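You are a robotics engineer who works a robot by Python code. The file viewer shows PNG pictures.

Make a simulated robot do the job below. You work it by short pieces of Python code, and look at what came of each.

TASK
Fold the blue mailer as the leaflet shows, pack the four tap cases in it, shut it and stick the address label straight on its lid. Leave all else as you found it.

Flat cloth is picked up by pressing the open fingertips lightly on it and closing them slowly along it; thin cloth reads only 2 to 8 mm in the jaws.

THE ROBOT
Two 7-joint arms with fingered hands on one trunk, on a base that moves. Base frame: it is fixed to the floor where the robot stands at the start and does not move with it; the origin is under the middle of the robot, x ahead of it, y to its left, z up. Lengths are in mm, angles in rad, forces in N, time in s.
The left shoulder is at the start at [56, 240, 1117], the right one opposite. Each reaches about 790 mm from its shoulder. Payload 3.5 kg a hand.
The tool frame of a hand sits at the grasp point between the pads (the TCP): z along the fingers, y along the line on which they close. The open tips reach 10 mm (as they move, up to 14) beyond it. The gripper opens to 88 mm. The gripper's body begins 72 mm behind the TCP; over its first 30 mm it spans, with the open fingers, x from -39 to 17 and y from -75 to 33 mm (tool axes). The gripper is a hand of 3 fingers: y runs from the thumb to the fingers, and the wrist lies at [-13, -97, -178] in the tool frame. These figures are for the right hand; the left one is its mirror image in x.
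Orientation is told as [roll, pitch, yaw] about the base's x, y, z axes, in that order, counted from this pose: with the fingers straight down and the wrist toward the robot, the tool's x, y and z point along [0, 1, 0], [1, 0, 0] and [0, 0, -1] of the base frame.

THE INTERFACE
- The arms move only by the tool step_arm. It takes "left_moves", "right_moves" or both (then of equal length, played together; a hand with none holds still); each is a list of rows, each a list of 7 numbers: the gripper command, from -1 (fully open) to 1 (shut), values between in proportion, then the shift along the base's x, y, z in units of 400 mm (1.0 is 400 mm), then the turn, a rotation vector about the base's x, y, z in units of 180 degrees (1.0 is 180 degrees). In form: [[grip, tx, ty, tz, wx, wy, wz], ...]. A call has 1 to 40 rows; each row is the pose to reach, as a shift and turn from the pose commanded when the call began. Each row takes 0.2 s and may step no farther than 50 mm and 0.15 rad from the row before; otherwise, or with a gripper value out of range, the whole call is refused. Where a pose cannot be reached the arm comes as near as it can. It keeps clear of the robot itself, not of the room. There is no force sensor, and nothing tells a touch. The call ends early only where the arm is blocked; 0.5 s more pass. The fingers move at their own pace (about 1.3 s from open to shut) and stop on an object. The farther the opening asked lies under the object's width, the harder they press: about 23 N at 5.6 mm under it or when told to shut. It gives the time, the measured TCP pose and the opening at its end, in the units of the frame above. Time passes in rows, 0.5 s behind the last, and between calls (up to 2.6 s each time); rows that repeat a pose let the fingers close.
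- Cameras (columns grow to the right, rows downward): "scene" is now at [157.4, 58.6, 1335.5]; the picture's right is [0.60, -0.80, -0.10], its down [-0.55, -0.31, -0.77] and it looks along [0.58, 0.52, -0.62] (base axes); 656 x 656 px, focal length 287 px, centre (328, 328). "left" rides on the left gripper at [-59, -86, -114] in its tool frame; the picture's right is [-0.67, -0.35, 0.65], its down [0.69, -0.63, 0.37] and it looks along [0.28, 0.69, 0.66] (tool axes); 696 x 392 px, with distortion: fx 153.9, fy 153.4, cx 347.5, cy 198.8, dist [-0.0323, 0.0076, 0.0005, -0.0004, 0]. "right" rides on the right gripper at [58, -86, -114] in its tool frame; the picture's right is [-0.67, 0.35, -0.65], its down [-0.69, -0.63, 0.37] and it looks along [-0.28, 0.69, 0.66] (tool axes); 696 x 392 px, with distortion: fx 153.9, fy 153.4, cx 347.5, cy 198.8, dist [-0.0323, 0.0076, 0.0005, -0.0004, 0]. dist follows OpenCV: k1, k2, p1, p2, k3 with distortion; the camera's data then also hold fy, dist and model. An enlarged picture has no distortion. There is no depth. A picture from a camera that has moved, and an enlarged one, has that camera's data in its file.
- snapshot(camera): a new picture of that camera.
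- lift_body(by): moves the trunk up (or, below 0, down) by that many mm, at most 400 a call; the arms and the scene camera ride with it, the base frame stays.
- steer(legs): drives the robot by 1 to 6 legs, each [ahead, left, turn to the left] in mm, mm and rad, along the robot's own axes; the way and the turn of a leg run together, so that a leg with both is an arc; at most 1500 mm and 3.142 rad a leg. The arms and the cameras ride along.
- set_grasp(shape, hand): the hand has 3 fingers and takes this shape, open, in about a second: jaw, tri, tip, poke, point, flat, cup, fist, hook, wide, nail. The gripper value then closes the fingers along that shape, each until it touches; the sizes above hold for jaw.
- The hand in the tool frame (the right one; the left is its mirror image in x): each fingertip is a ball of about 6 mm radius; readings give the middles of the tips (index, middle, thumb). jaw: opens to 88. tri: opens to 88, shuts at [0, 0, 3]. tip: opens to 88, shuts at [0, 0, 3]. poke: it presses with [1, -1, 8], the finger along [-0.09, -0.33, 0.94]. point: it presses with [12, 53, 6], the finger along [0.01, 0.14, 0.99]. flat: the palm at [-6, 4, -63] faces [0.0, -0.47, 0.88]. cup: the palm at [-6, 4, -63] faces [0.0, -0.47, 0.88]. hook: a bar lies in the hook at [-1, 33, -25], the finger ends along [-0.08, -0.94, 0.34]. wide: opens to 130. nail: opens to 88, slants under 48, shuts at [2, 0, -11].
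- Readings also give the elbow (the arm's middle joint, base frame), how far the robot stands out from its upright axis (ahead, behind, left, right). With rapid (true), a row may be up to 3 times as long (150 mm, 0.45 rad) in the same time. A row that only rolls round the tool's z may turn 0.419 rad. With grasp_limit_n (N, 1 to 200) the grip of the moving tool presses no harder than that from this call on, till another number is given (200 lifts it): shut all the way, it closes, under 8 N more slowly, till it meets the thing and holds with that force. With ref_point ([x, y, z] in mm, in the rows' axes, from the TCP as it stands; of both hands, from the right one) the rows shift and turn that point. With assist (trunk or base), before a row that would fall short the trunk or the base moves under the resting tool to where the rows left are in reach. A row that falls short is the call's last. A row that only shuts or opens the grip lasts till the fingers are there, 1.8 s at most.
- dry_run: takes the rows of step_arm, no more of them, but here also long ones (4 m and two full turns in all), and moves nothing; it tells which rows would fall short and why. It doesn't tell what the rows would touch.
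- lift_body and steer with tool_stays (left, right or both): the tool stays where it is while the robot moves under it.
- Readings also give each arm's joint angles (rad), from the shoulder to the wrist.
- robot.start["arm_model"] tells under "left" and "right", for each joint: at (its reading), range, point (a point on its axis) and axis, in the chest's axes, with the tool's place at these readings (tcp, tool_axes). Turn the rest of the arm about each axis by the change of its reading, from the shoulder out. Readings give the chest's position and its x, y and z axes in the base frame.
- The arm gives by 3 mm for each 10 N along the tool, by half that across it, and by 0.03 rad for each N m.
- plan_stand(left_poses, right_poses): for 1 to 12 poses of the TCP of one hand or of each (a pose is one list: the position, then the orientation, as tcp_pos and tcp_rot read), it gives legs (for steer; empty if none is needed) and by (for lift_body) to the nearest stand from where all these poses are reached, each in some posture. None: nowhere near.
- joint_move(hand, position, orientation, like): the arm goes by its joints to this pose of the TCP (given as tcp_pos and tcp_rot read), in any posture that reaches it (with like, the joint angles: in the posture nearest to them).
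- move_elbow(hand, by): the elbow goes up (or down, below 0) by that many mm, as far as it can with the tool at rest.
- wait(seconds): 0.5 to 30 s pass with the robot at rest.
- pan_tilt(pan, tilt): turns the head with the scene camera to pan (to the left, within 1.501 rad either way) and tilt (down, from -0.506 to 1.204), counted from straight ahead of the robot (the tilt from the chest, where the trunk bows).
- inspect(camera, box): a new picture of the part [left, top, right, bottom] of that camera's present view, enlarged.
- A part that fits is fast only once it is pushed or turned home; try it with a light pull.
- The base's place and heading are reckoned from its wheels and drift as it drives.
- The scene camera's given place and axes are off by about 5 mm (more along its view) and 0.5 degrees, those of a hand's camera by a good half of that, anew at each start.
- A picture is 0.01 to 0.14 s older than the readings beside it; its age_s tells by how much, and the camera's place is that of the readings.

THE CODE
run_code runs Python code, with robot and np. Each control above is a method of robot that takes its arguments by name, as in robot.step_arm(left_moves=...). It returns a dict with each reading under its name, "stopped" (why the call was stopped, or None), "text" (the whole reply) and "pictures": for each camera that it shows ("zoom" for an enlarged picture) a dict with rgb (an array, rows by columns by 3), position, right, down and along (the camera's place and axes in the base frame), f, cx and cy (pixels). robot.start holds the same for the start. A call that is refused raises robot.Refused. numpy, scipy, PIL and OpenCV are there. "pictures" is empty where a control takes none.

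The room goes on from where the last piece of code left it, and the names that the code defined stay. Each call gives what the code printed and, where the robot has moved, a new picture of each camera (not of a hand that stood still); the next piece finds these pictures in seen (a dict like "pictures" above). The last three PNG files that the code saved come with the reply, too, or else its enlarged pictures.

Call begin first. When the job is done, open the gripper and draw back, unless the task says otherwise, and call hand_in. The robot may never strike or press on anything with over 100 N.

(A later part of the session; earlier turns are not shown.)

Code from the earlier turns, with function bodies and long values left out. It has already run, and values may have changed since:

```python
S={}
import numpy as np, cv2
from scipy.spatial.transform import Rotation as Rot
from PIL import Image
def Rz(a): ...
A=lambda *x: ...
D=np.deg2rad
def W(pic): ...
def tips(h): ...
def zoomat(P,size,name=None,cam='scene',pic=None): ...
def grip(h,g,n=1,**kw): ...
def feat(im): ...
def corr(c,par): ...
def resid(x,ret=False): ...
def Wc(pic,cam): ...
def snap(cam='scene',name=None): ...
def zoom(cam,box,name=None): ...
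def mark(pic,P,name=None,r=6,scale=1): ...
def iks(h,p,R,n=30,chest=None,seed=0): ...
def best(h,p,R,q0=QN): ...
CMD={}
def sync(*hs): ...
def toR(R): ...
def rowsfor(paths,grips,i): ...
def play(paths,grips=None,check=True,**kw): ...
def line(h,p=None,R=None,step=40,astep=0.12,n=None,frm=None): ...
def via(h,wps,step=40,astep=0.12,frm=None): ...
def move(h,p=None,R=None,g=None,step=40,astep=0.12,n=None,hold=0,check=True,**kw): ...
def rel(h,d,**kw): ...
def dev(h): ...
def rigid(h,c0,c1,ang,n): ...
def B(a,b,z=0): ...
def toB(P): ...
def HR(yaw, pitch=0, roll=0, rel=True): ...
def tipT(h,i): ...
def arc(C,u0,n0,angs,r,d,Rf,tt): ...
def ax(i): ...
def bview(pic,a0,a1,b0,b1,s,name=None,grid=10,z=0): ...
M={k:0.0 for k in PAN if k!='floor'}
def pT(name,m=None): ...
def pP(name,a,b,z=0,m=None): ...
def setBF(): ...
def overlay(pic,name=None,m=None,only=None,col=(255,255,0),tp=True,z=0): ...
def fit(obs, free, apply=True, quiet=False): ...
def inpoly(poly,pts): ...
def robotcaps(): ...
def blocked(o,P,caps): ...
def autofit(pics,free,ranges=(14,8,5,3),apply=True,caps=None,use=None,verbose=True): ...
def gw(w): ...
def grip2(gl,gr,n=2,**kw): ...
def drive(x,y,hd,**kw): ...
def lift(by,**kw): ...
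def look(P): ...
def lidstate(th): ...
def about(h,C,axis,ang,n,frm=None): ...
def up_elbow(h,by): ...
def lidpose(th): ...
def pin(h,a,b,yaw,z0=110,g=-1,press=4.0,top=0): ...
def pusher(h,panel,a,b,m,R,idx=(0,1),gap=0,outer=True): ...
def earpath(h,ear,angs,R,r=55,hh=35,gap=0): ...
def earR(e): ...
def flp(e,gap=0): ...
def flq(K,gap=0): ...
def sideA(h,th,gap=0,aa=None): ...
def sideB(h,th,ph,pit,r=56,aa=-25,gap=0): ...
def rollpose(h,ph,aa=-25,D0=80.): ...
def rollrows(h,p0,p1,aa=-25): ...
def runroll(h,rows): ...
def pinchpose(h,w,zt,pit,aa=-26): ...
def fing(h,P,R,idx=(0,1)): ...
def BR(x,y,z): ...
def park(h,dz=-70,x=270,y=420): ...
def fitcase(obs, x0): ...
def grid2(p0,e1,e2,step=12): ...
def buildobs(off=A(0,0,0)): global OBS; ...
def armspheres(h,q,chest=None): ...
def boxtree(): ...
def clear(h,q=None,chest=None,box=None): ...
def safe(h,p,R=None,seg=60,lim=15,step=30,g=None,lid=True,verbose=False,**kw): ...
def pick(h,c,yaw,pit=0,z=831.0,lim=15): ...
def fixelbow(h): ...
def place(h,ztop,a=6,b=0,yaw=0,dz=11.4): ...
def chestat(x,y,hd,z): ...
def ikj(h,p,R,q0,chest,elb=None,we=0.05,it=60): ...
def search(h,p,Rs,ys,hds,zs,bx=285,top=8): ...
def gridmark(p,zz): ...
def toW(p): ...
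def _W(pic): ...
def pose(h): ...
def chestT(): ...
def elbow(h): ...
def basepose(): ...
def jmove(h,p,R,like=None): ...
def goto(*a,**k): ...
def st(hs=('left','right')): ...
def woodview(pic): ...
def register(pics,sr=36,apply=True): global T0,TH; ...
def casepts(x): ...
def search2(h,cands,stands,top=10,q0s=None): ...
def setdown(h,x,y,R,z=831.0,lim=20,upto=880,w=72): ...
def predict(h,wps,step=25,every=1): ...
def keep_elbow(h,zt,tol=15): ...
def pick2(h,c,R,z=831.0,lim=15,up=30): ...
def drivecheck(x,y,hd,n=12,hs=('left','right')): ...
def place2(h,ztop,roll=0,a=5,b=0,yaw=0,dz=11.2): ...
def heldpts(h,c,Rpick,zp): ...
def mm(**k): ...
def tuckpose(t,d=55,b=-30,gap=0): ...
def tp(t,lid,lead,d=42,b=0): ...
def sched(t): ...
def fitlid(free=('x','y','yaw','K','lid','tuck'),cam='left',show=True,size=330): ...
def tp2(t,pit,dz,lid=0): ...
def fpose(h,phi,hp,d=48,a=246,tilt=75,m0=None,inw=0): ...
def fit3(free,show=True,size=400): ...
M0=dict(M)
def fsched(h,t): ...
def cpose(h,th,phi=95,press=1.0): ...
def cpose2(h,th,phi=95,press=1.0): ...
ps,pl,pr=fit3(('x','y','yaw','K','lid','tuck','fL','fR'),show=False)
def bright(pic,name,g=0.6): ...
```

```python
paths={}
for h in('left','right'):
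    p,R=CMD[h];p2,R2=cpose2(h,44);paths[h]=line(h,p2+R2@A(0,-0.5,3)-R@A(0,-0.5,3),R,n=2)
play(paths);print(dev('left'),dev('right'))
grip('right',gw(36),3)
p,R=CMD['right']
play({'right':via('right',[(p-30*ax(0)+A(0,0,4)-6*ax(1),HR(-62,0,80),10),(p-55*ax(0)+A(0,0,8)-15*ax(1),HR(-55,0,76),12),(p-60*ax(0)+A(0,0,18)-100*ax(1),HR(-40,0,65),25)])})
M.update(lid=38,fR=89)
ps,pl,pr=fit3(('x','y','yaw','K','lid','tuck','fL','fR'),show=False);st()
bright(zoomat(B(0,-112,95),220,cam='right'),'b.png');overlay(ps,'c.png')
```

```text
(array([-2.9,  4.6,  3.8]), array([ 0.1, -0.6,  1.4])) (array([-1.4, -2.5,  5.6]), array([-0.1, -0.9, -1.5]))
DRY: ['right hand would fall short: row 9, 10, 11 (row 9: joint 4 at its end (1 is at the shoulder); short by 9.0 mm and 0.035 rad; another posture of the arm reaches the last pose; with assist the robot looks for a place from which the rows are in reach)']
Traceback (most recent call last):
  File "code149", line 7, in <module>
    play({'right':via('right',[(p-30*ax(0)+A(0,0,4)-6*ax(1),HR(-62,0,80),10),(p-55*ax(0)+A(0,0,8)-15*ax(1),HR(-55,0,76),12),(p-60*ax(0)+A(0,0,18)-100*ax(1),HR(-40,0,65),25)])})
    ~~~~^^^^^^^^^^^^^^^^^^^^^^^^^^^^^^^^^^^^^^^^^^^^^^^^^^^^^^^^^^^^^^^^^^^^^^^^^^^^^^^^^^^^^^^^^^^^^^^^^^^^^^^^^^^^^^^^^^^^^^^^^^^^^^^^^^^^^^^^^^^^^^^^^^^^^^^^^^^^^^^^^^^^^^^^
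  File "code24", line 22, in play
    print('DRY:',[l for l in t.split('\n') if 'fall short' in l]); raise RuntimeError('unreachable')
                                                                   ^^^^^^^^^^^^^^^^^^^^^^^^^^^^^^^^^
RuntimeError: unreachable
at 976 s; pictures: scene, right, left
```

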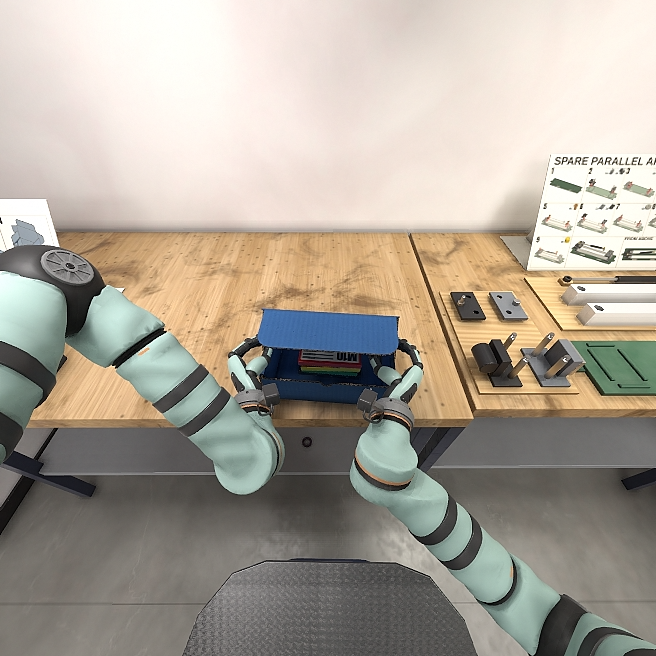

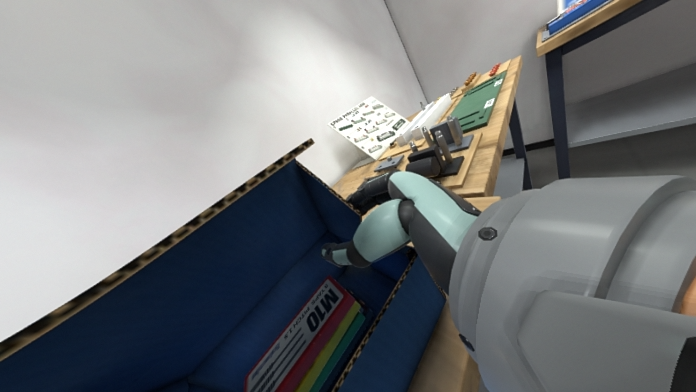

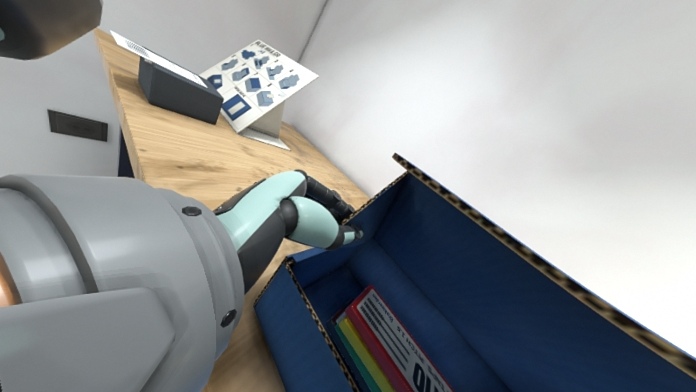

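```python
st();print(dev('left'),dev('right'))
M.update(lid=38,fR=89)
ps,pl,pr=fit3(('x','y','yaw','K','lid','tuck','fL','fR'),show=False)
bright(zoomat(B(0,-112,95),200,cam='right'),'b.png');overlay(ps,'c.png');bright(zoomat(B(-10,-112,105),90),'a.png')
```

```text
left [610.2  66.6 935.5] [-83.3  -2.5  63.9] w 0.0 jaw elb [ 492.  231. 1152.] q [ 1.71  0.58 -2.2   2.17  1.96  2.8  -0.4 ]
right [ 598.6 -145.7  933.4] [ 82.8  -2.6 -69.7] w 36.8 jaw elb [ 229. -328.  837.] q [ 0.27  0.21 -0.75  2.1  -0.65 -1.55  2.99]
stopped None t 976.1 base [114. -49.] -0.2 chest [ 134.  -49. 1139.]
(array([0.6, 3.5, 3.3]), array([-0.1, -0.4,  1.1])) (array([0.7, 2.8, 1.2]), array([-0.2,  0. , -0.2]))
{'x': 623.6, 'y': -46.4, 'yaw': -4.0, 'K': 88.8, 'lid': 43.2, 'tuck': 48.5, 'fL': 90.0, 'fR': 91.5} n 85 med 0.29 inl {'F': 10, 'eKL': 0, 'fL': 7, 'fR': 8, 'iL': 5, 'tuck': 45}
at 976 s; pictures: b.png, c.png, a.png
```

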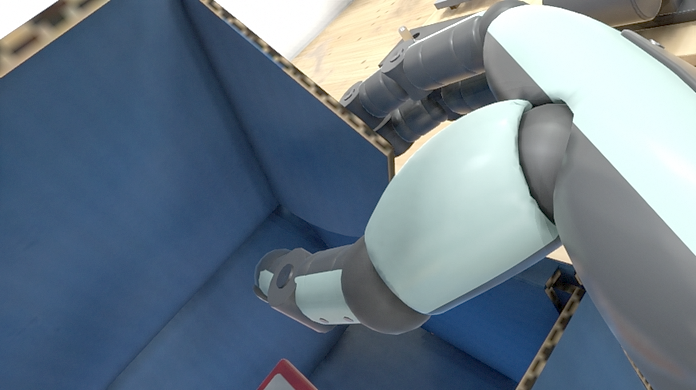

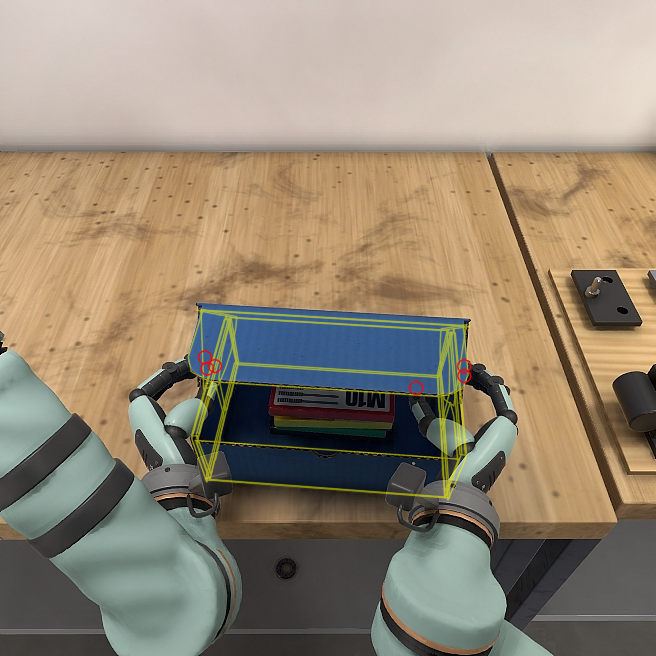

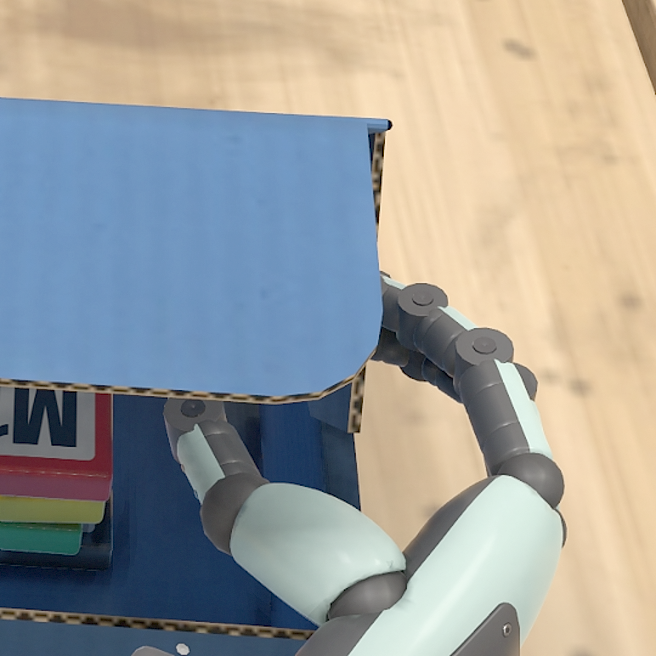

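```python
def dry(paths,grips=None):
    n=max(len(v) for v in paths.values());paths={h:list(v)+[v[-1]]*(n-len(v)) for h,v in paths.items()}
    t=robot.dry_run(**rowsfor(paths,grips,0))['text'];l=[x for x in t.split('\n') if 'fall short' in x];print(n,l or 'ok');return not l
p,R=CMD['right'];print(p.round())
WP=[(p-30*ax(0)+A(0,0,3)-8*ax(1),HR(-62,0,80),10),(p-52*ax(0)+A(0,0,5)-18*ax(1),HR(-55,0,80),12),(p-50*ax(0)+A(0,0,5)-70*ax(1),HR(-48,0,80),20),(p+5*ax(0)+A(0,0,15)-95*ax(1),HR(-30,0,72),25),(p+60*ax(0)+A(0,0,70)-110*ax(1),HR(-10,0,50),25)]
predict('right',WP);dry({'right':via('right',WP)})
```

```text
[ 598. -148.  932.]
[ 567. -154.  935.] worst (20, 'lid', 'thumb') end (28, 'lid', 'thumb') err 0.0 [ 0.19  0.26 -0.76  2.26 -0.55 -1.56  2.91] [ 206. -347.  838.] margin 0.09
[ 545. -163.  937.] worst (34, 'lid', 'thumb') end (42, 'lid', 'thumb') err 0.0 [ 0.13  0.41 -0.77  2.37 -0.49 -1.47  2.89] [ 191. -391.  848.] margin 0.11
[ 543. -215.  937.] worst (40, 'lid', 'thumb') end (54, 'lid', 'thumb') err 0.0 [ 0.07  0.71 -0.63  2.46 -0.35 -1.25  2.94] [ 178. -473.  892.] margin 0.05
[ 596. -244.  947.] worst (52, 'lid', 'thumb') end (56, 'neighbour', 'wrist') err 0.0 [ 0.28  1.15 -0.54  2.33  0.05 -0.83  2.84] [ 239. -556. 1002.] margin 0.16
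[ 650. -262. 1002.] worst (57, 'neighbour', 'wrist') end (94, 'lid', 'thumb') err 0.0 [ 1.09  1.53 -1.05  2.09  1.09 -0.5   1.92] [ 309. -565. 1162.] margin 0.43
18 ok
at 976 s; pictures: scene
```

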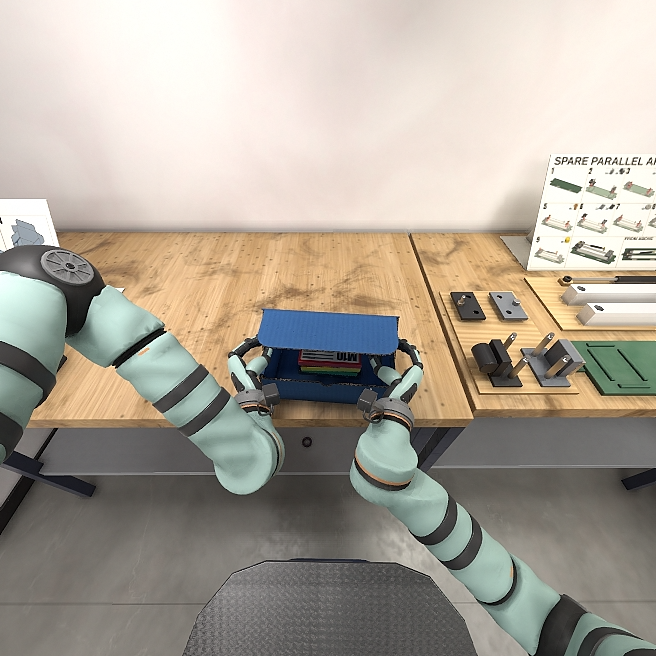

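```python
play({'right':via('right',WP[:3])})
play({'right':via('right',WP[3:])})
st();print(dev('left'))
M.update(tuck=54,lid=40)
ps,pl,pr=fit3(('x','y','yaw','K','lid','tuck','fL','fR'),show=True)
bright(zoomat(B(0,-112,95),240,cam='right'),'a.png')
```

```text
left [609.8  63.2 935.1] [-83.1  -2.7  63.6] w 0.0 jaw elb [ 492.  233. 1153.] q [ 1.71  0.58 -2.2   2.17  1.96  2.8  -0.4 ]
right [ 651.4 -259.7 1002.9] [ 49.8  -0.1 -14. ] w 36.8 jaw elb [ 304. -567. 1129.] q [ 0.86  1.45 -0.75  2.08  1.2  -0.64  1.82]
stopped None t 981.5 base [114. -49.] -0.2 chest [ 133.  -51. 1138.]
(array([0.3, 0. , 2.9]), array([ 0.2, -0.3,  0.8]))
{'x': 619.9, 'y': -49.3, 'yaw': -6.1, 'K': 89.0, 'lid': 43.0, 'tuck': 50.1, 'fL': 93.4, 'fR': 88.2} n 142 med 0.39 inl {'F': 21, 'K': 1, 'eFR': 9, 'fL': 6, 'fR': 14, 'iL': 5, 'iR': 8, 'lid': 2, 'sL': 0, 'sR': 16, 'tuck': 51}
at 982 s; pictures: scene, right, b.png, c.png, a.png
```

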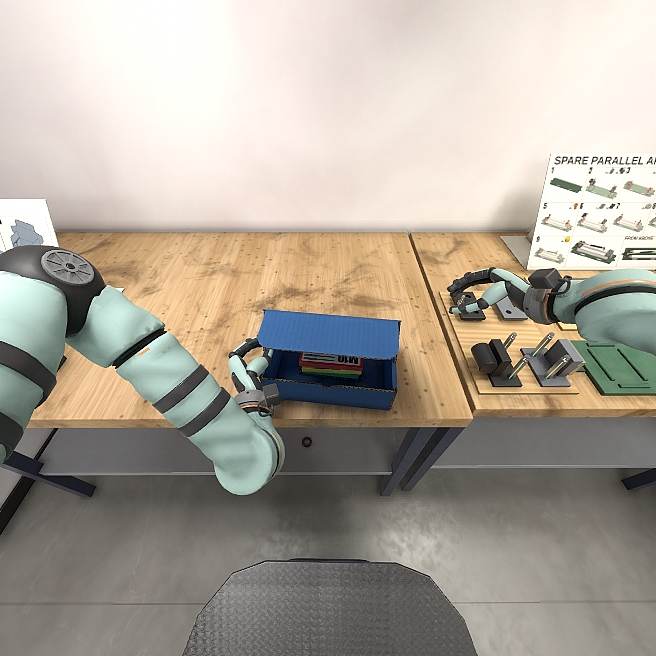

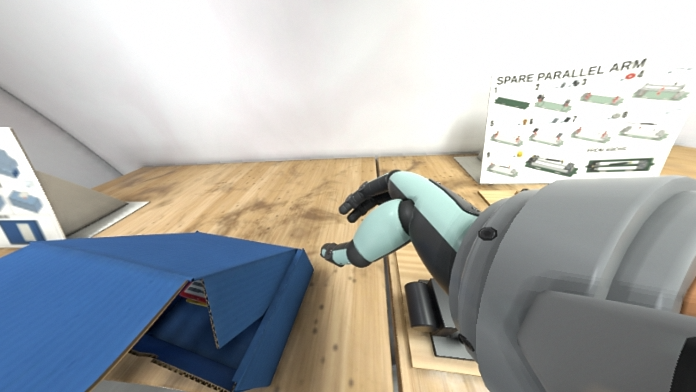

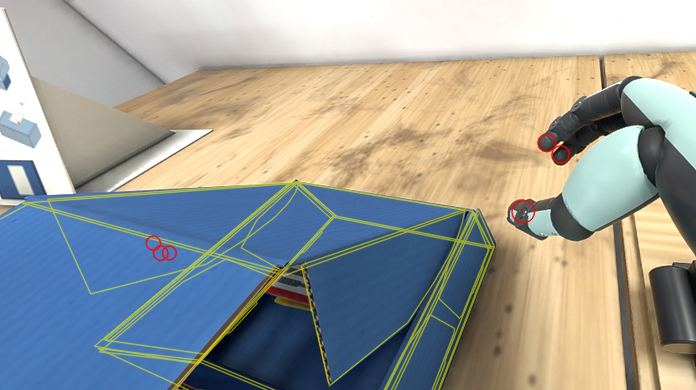

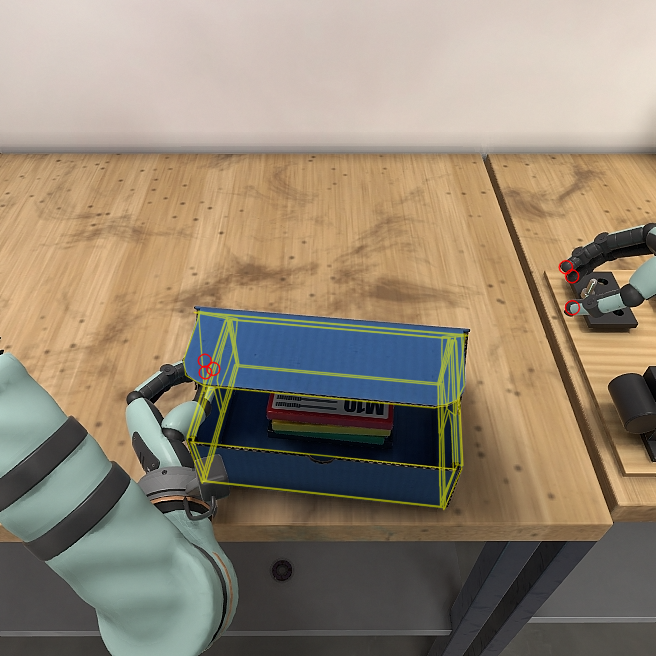

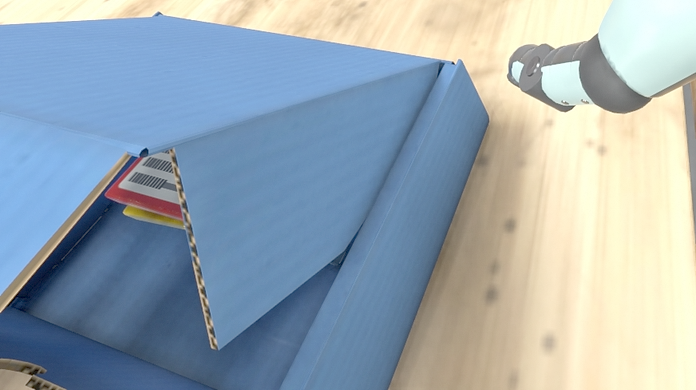

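```python
grip('right',gw(58),4);print(S['right_fingertips'],S['right_width'])
def corner(th,tau,d=48,b=0,gT=0,gF=0,m0=None,K=None,h='right'):
    m=dict(m0 or M)
    if K: m['K']=K
    m['lid']=th+90-m['K'];m['tuck']=tau
    T=pP('tuck',304+d,b,-2.8-6-gT,m);tT=tipT(h,2);tF=(tipT(h,0)+tipT(h,1))/2;v=(tF-tT)[1:];Dd=np.linalg.norm(v)
    ss=np.linspace(-10,90,1001);Fs=pP('lid',304,b,-2.8-6-gF,m)[None]-ss[:,None]*pT('lid',m)[0][:,0]
    i=np.argmin(abs(np.linalg.norm(Fs-T,axis=1)-Dd));u=Fs[i]-T
    ang=np.rad2deg(np.arctan2(u[2],u@ax(0)))+np.rad2deg(np.arctan2(v[1],v[0]))
    R=HR(0,-ang,0);corner.info=(round(ss[i],1),round(-ang,1));return T-R@tT,R
th=M['K']+M['lid']-90
for a,b_ in((th,M['tuck']),(44,70),(47,90),(50,105),(60,105),(68,105)):
    p,R=corner(a,b_);print(a,b_,toB(p).round(),corner.info)
p0,R0_=corner(th,M['tuck'],gT=8,gF=8)
WP=[(A(640,-200,1080),HR(0,0,20)),(p0+A(0,0,45),R0_),(p0,R0_)]
predict('right',WP+[corner(47,90),corner(68,105)])
```

```text
[[4.8, 35.3, 2.9], [-9.7, 34.3, 4.4], [0.1, -36.5, 1.8]] 56.6
42.022520879763846 50.07006101758973 [-35.  -0. 187.] (np.float64(22.9), np.float64(12.9))
44 70 [-37.  -0. 173.] (np.float64(27.5), np.float64(0.0))
47 90 [-34.  -0. 156.] (np.float64(37.5), np.float64(-9.5))
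50 105 [-29.  -0. 142.] (np.float64(49.8), np.float64(-12.8))
60 105 [-38.  -0. 123.] (np.float64(49.8), np.float64(-22.8))
68 105 [-44.  -0. 106.] (np.float64(49.8), np.float64(-30.8))
[ 640. -200. 1080.] worst (73, 'lid', 'thumb') end (81, 'lid', 'thumb') err 0.0 [ 1.49  1.24 -0.96  2.04  1.68 -1.5   1.85] [ 397. -507. 1186.] margin 0.48
[ 585.  -46. 1065.] worst (60, 'lid', 'fing') end (60, 'lid', 'fing') err 0.0 [ 1.94  0.68 -1.3   1.78  2.04 -1.95  2.25] [ 476. -335. 1247.] margin 0.74
[ 585.  -46. 1020.] worst (23, 'lid', 'thumb') end (23, 'lid', 'thumb') err 0.0 [ 1.86  0.66 -1.33  1.82  1.92 -1.9   2.27] [ 484. -337. 1219.] margin 0.7
[586. -46. 979.] worst (-5, 'lid', 'thumb') end (-5, 'lid', 'thumb') err 0.0 [ 1.83  0.6  -1.49  2.02  1.55 -1.99  2.61] [ 489. -324. 1202.] margin 0.39
[576. -45. 929.] worst (-16, 'lid', 'palm') end (-8, 'lid', 'palm') err 0.0 [ 1.51  0.44 -1.54  2.09  1.26 -2.59  3.  ] [ 488. -307. 1089.] margin 0.0
at 983 s; pictures: scene, right
```

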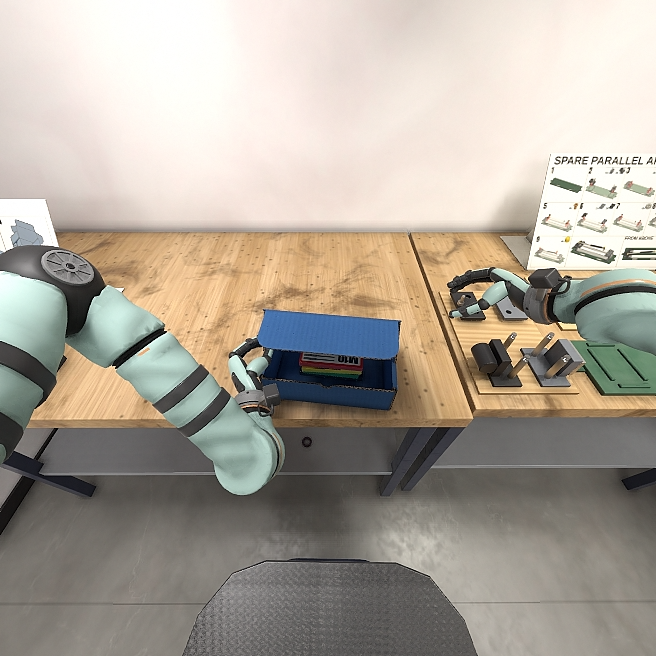

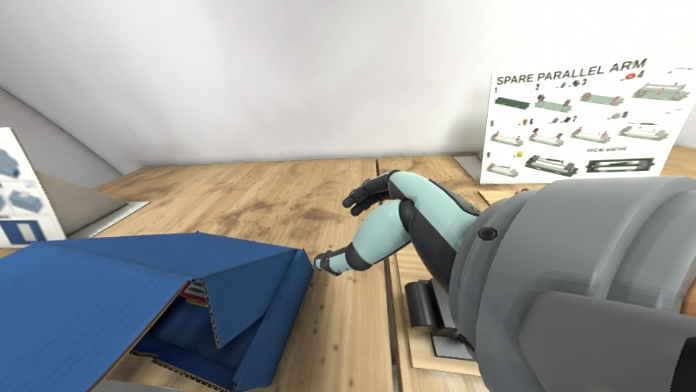

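```python
safe('right',*WP[0],lim=10);keep_elbow('right',1090)
safe('right',*WP[1],lim=10);keep_elbow('right',1120)
move('right',p0,R0_,step=15);sync('right')
print(toB(tips('right')).round(1),dev('left'))
predict('right',[corner(47,90),corner(68,105)])
ps,pl,pr=fit3(('x','y','yaw','K','lid','tuck'),show=True);st()
```

```text
right at [ 638. -198. 1082.] min clearance (74, 'lid', 'thumb') elbow [ 392. -508. 1192.]
right elbow [ 422. -468. 1084.] None (array([-0.6,  3.4,  1.3]), array([-0. , -0.1,  0. ]))
   elbow [ 422. -468. 1084.] (84, 'lid', 'thumb') [ 1.16  0.93 -0.42  2.03  1.71 -2.04  1.92]
right at [ 586.  -43. 1066.] min clearance (62, 'lid', 'fing') elbow [ 488. -325. 1186.]
right elbow [ 497. -304. 1131.] None (array([0.9, 1.7, 1.6]), array([ 0. , -0.1, -0.1]))
   elbow [ 497. -304. 1131.] (62, 'lid', 'fing') [ 1.57  0.46 -0.8   1.78  2.24 -2.78  2.67]
[[ -1.9   7.1 188.4]
 [ -3.1  -7.4 187.1]
 [-72.4   2.6 201.8]] (array([ 0.4, -0.1,  2.4]), array([ 0.2, -0.3,  0.6]))
[586. -46. 979.] worst (-5, 'lid', 'thumb') end (-5, 'lid', 'thumb') err 0.0 [ 1.33  0.43 -0.99  2.01  1.56 -2.63  2.59] [ 477. -319. 1052.] margin 0.23
[576. -45. 929.] worst (-16, 'lid', 'palm') end (-8, 'lid', 'palm') err 0.0 [ 1.25  0.41 -1.34  2.09  1.04 -2.63  2.74] [ 463. -319. 1019.] margin 0.23
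{'x': 618.5, 'y': -49.7, 'yaw': -6.5, 'K': 87.2, 'lid': 45.8, 'tuck': 49.0} n 144 med 0.36 inl {'F': 23, 'eFR': 9, 'eKR': 0, 'fL': 5, 'fR': 3, 'iL': 4, 'iR': 9, 'lid': 1, 'sR': 7, 'tuck': 69}
left [610.   63.1 934.6] [-83.   -2.7  63.4] w 0.0 jaw elb [ 492.  232. 1150.] q [ 1.7   0.58 -2.2   2.17  1.97  2.79 -0.4 ]
right [ 584.2  -43.  1020.3] [-0.2  9.9 -6.2] w 56.6 jaw elb [ 485. -314. 1110.] q [ 1.49  0.47 -0.87  1.82  2.02 -2.59  2.54]
stopped None t 992.1 base [114. -49.] -0.2 chest [ 133.  -50. 1140.]
at 992 s; pictures: scene, right, a.png, b.png, c.png
```

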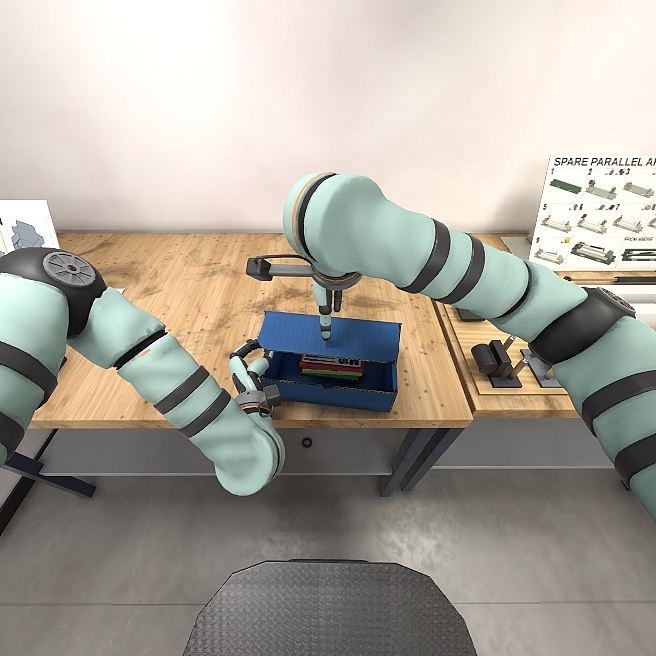

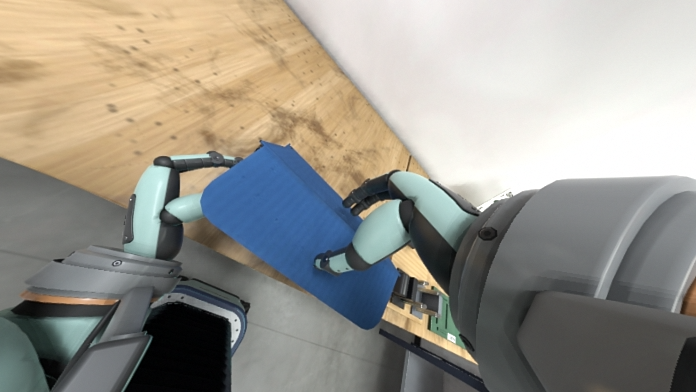

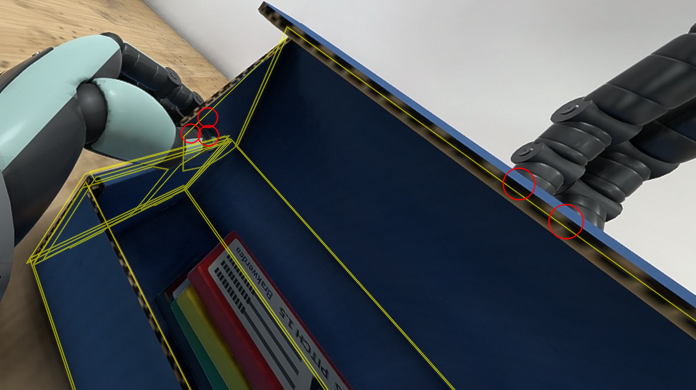

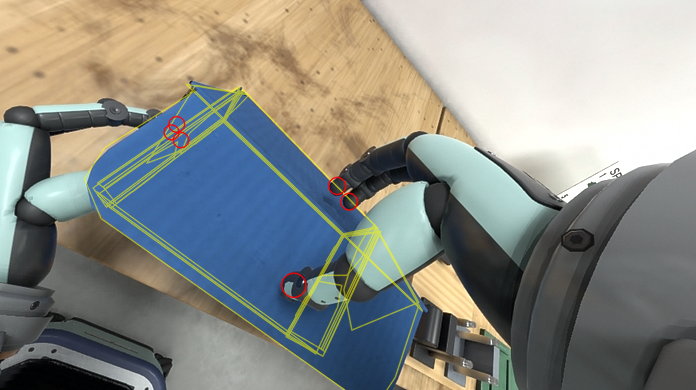

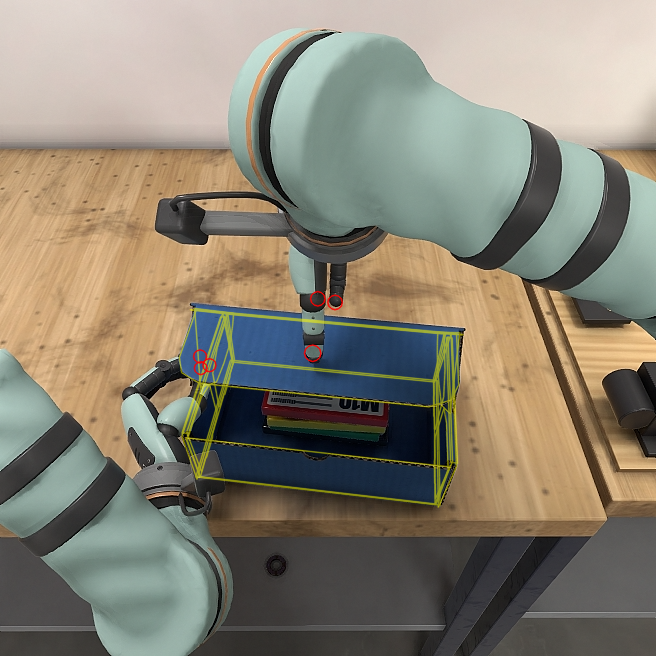

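```python
th=M['K']+M['lid']-90
p,R=CMD['left']
WPL=[(p-30*ax(0)+A(0,0,3)+8*ax(1),HR(62,0,-80),10),(p-52*ax(0)+A(0,0,5)+18*ax(1),HR(55,0,-80),12),(p-50*ax(0)+A(0,0,5)+70*ax(1),HR(48,0,-80),20),(p+5*ax(0)+A(0,0,15)+95*ax(1),HR(30,0,-72),25)]
predict('left',WPL);ok=dry({'left':via('left',WPL)})
play({'right':via('right',[corner(th+0.7,M['tuck'])+(3,)])});print(dev('right'),dev('left'),toB(tips('right')).round(1))
if ok:
    grip('left',gw(34),3)
    play({'left':via('left',WPL[:3])});play({'left':via('left',WPL[3:])})
    M['fL']=89
    ps,pl,pr=fit3(('x','y','yaw','K','lid','tuck','fL'),show=True);st()
```

```text
[581.  75. 935.] worst (18, 'lid', 'thumb') end (25, 'lid', 'thumb') err 0.0 [ 1.68  0.72 -2.24  2.32  1.97  2.57 -0.27] [ 481.  274. 1154.] margin 0.19
[560.  87. 937.] worst (33, 'lid', 'thumb') end (44, 'lid', 'thumb') err 0.0 [ 1.69  0.8  -2.35  2.4   1.86  2.45 -0.19] [ 472.  299. 1162.] margin 0.11
[568. 138. 937.] worst (46, 'lid', 'thumb') end (64, 'lid', 'thumb') err 0.0 [ 1.76  1.02 -2.57  2.38  1.84  2.03  0.16] [ 440.  352. 1195.] margin 0.0
[625. 157. 947.] worst (62, 'lid', 'thumb') end (76, 'lid', 'thumb') err 0.0 [ 1.92  1.27 -2.57  2.13  1.9   1.1   0.66] [ 389.  397. 1239.] margin 0.0
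13 ok
(array([ 2.4, -1. ,  2.1]), array([ 0. , -0.3, -0.1])) (array([1.2, 0.3, 2. ]), array([ 0.2, -0.3,  0.6])) [[  1.1   3.9 176. ]
 [  2.1 -10.1 175. ]
 [-69.1  -0.7 191.5]]
{'x': 619.0, 'y': -50.2, 'yaw': -6.7, 'K': 89.7, 'lid': 42.2, 'tuck': 56.1, 'fL': 91.1} n 237 med 0.53 inl {'F': 31, 'K': 1, 'eFL': 8, 'eFR': 8, 'eKL': 0, 'eKR': 3, 'fL': 13, 'fR': 10, 'iL': 6, 'iR': 8, 'lid': 1, 'sL': 17, 'sR': 10, 'tuck': 85}
left [624.8 155.6 948. ] [-72.1  -0.1  23.6] w 32.3 jaw elb [ 350.  438. 1201.] q [ 1.69  1.45 -2.2   2.18  2.02  0.88  0.51]
right [ 585.7  -46.2 1007.4] [-0.  11.8 -6.6] w 57.5 jaw elb [ 492. -324. 1119.] q [ 1.54  0.52 -0.95  1.82  2.   -2.43  2.47]
stopped None t 1001.0 base [114. -49.] -0.2 chest [ 136.  -48. 1134.]
at 1001 s; pictures: scene, right, left, a.png, b.png, c.png
```

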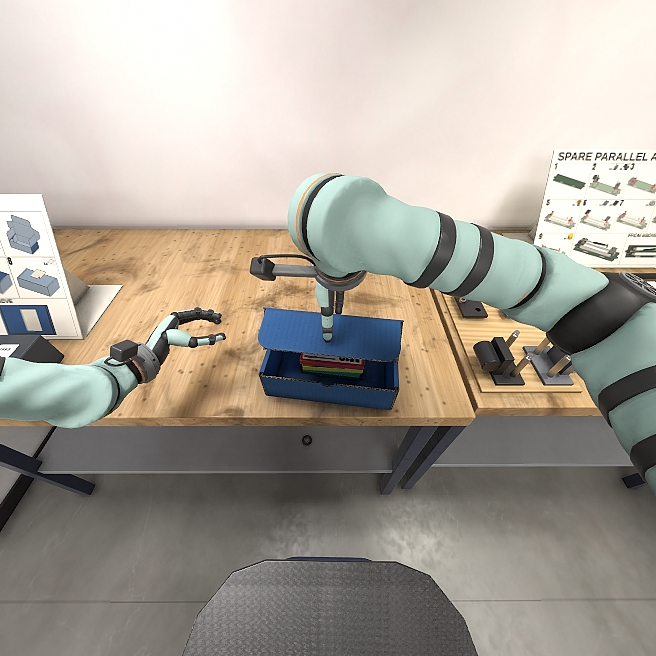

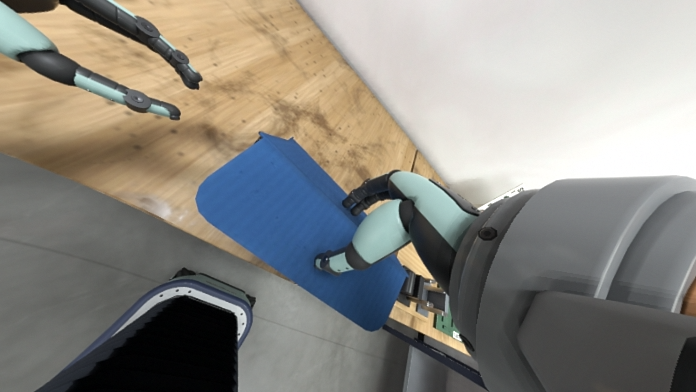

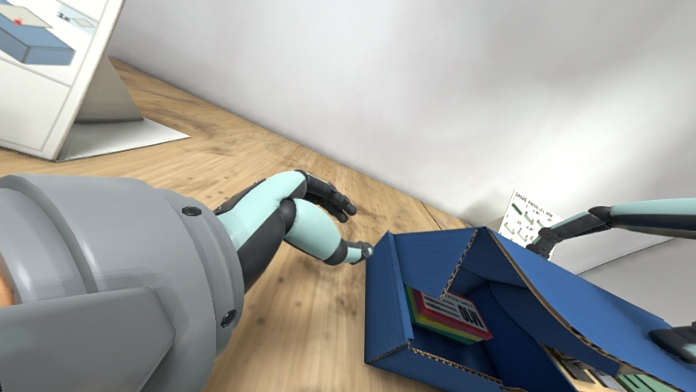

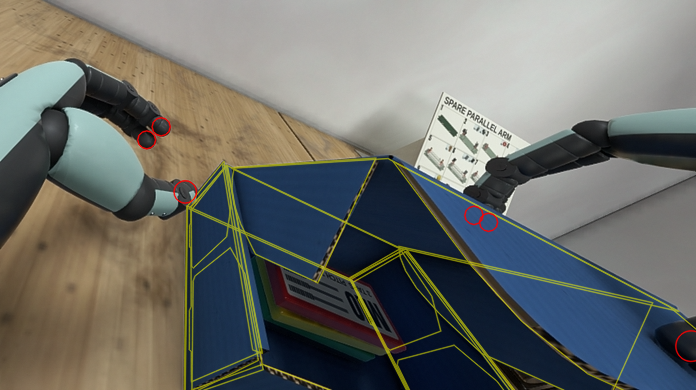

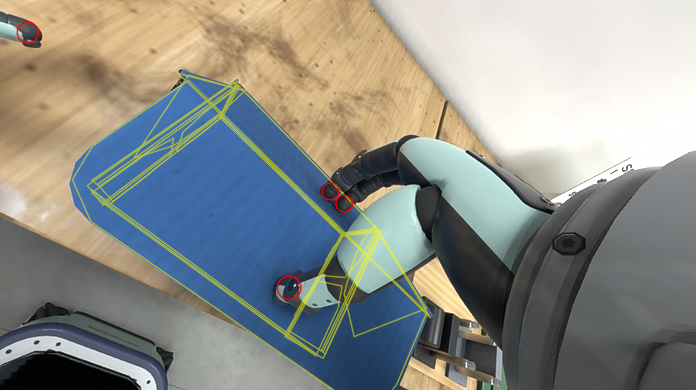

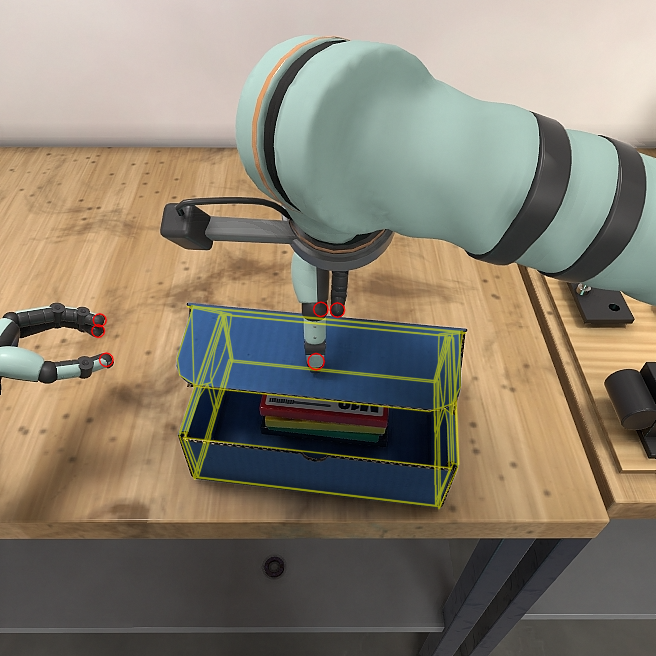

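```python
keep_elbow('left',1100)
safe('left',A(650,175,930),HR(-8,0,-72),lim=15);keep_elbow('left',1060,30)
M0=dict(M)
def cs(th,tau,**k): return corner(th,tau,m0=M0,K=90,**k)
ths=lambda t:np.interp(t,[55,70,90,106],[43.5,45,47,50])
play({'right':[cs(ths(t),t,gF=0.5) for t in np.arange(58,83,4)]});print(dev('right'))
M.update(K=90,lid=46,tuck=80)
def fit3b(free=('x','y','yaw','K','F','lid','tuck'),c=B(-20,30,100)):
    pl=zoomat(c,330,cam='left');pr=zoomat(B(-20,0,130),400,cam='right');ps=zoomat(B(0,0,90),250);autofit([ps,pl,pr],list(free))
    overlay(pl,'a.png');overlay(ps,'c.png');print('theta',round(M['K']+M['lid']-90,1),'tuck tip',toB(pP('tuck',376,0,-2.8)).round(1),'wall top',toB(pP('F',-154.3,0,0)).round(1));return ps,pl,pr
ps,pl,pr=fit3b()
```

```text
left elbow [ 290.  473. 1105.] None (array([-0.5, -1.5,  0.9]), array([-0.1, -0.2,  0.2]))
   elbow [ 290.  473. 1105.] (72, 'lid', 'thumb') [ 0.74  1.48 -1.04  2.19  2.47  0.53  0.02]
left at [649. 173. 932.] min clearance (87, 'lid', 'thumb') elbow [312. 420. 985.]
left elbow [ 323.  436. 1026.] None (array([-1.1, -1.2,  2. ]), array([-0.3,  0. ,  0.1]))
   elbow [ 323.  436. 1026.] (99, 'table', 'wrist') [ 0.68  1.14 -0.64  1.48  2.85 -0.92  0.09]
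(array([ 0.6, -0.3,  0.9]), array([0.3, 0.3, 0.2]))
{'x': 620.0, 'y': -50.6, 'yaw': -6.5, 'K': 90.5, 'F': 87.0, 'lid': 49.0, 'tuck': 78.2} n 203 med 0.43 inl {'F': 55, 'K': 1, 'eFL': 3, 'eFR': 3, 'fL': 8, 'fR': 1, 'iL': 3, 'iR': 6, 'sL': 21, 'sR': 14, 'tuck': 34}
theta 49.4 tuck tip [-95.7  -0.  130.9] wall top [-79.2   0.   76.4]
at 1008 s; pictures: scene, right, left, a.png, c.png
```

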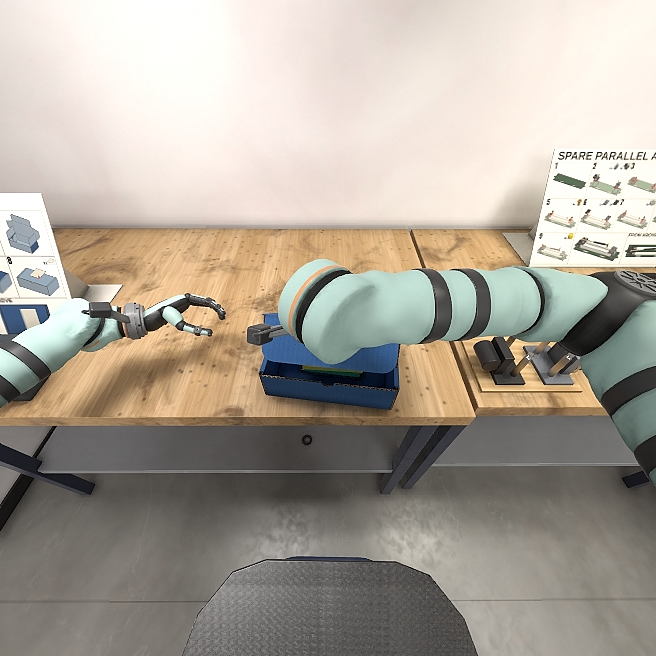

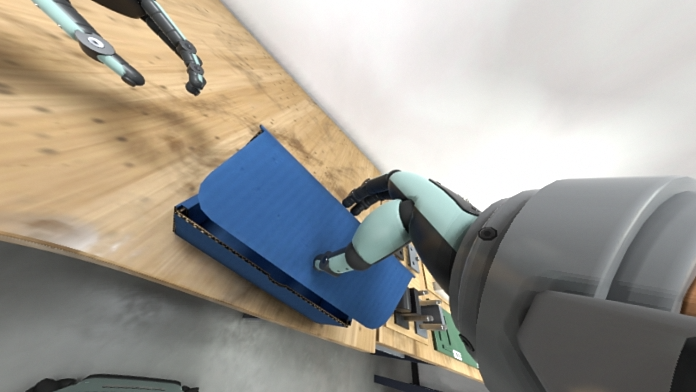

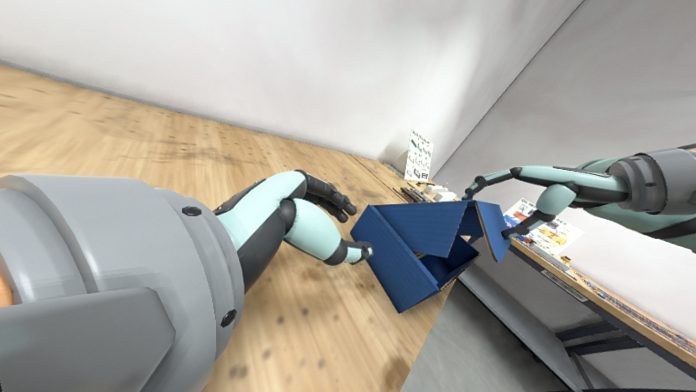

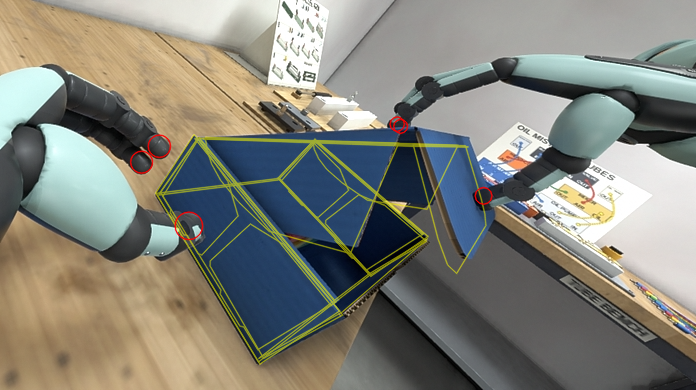

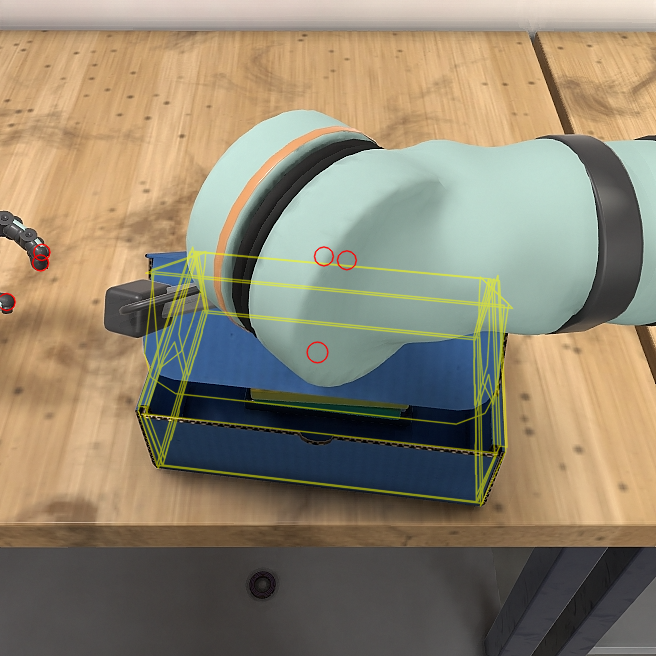

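```python
play({'right':[cs(ths(t),t,gF=0.3) for t in np.arange(86,107,4)]});print(dev('right'),S['right_width'])
M.update(K=90,lid=49,tuck=103)
def fit3b(free=('x','y','yaw','K','F','lid','tuck'),c=None,ranges=(7,5,3),size=240):
    pl=zoomat(B(-40,30,110) if c is None else c,size,cam='left');pr=zoomat(B(-40,0,110),420,cam='right');ps=zoomat(B(0,0,90),250);autofit([ps,pl,pr],list(free),ranges)
    overlay(pl,'a.png');overlay(pr,'b.png');overlay(ps,'c.png');print('theta',round(M['K']+M['lid']-90,1),'tuck tip',toB(pP('tuck',376,0,-2.8)).round(1),'wall top',toB(pP('F',-154.3,0,0)).round(1),
      'radii',np.linalg.norm(pP('tuck',376,0,-2.8)-pP('lid',154.3,0,-1.4)).round(1),np.linalg.norm(pP('F',-154.3,0,0)-pP('lid',154.3,0,-1.4)).round(1));return ps,pl,pr
ps,pl,pr=fit3b()
```

```text
(array([-0.1,  0.1,  1.3]), array([0.1, 0.3, 0.2])) 58.0
{'x': 619.6, 'y': -50.9, 'yaw': -6.7, 'K': 91.0, 'F': 87.8, 'lid': 48.6, 'tuck': 104.0} n 146 med 0.5 inl {'F': 25, 'K': 1, 'eFL': 4, 'eFR': 1, 'fL': 16, 'iL': 3, 'iR': 7, 'lid': 1, 'sL': 16, 'sR': 6, 'tuck': 37}
theta 49.6 tuck tip [-72.1   0.  109.6] wall top [-78.   -0.   76.4] radii 150.9 153.2
at 1010 s; pictures: scene, right, a.png, b.png, c.png
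```

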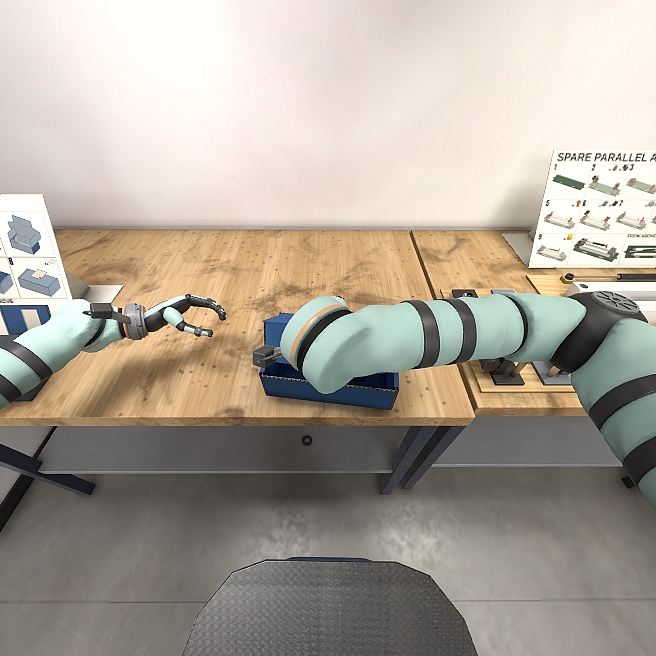

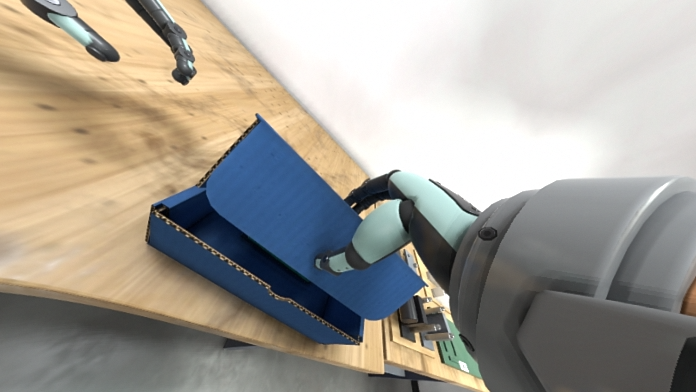

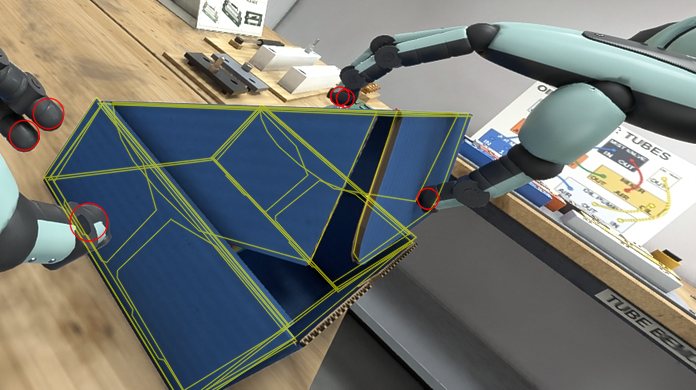

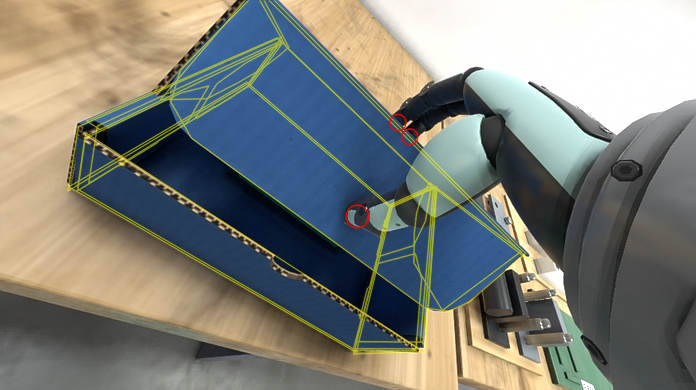

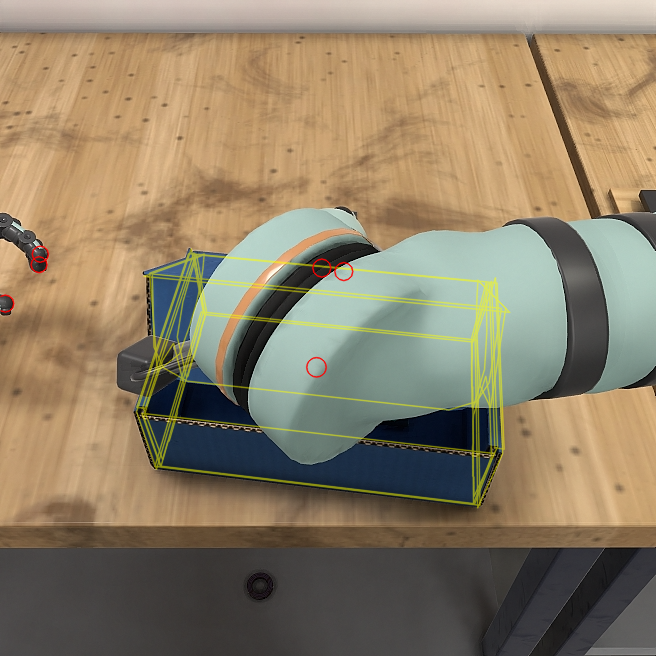

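```python
play({'right':[cs(t,107,gF=0.3) for t in np.arange(52,61,2)]});print(dev('right'),S['right_width'])
M.update(K=90.5,lid=59,tuck=105,F=86)
ps,pl,pr=fit3b(c=B(-65,40,90),size=160)
bright(pl,'c.png',0.7)
```

```text
(array([1. , 0.1, 1.7]), array([0.1, 0.2, 0.4])) 56.9
{'x': 620.6, 'y': -51.2, 'yaw': -6.4, 'K': 91.3, 'F': 86.3, 'lid': 58.7, 'tuck': 105.2} n 100 med 0.37 inl {'F': 23, 'K': 0, 'eFL': 2, 'eFR': 1, 'fL': 12, 'iL': 3, 'iR': 2, 'lid': 0, 'sL': 12, 'sR': 6, 'tuck': 24}
theta 60.1 tuck tip [-74.7  -0.   81.8] wall top [-80.1  -0.   76.3] radii 149.5 154.8
at 1011 s; pictures: scene, right, a.png, b.png, c.png
```

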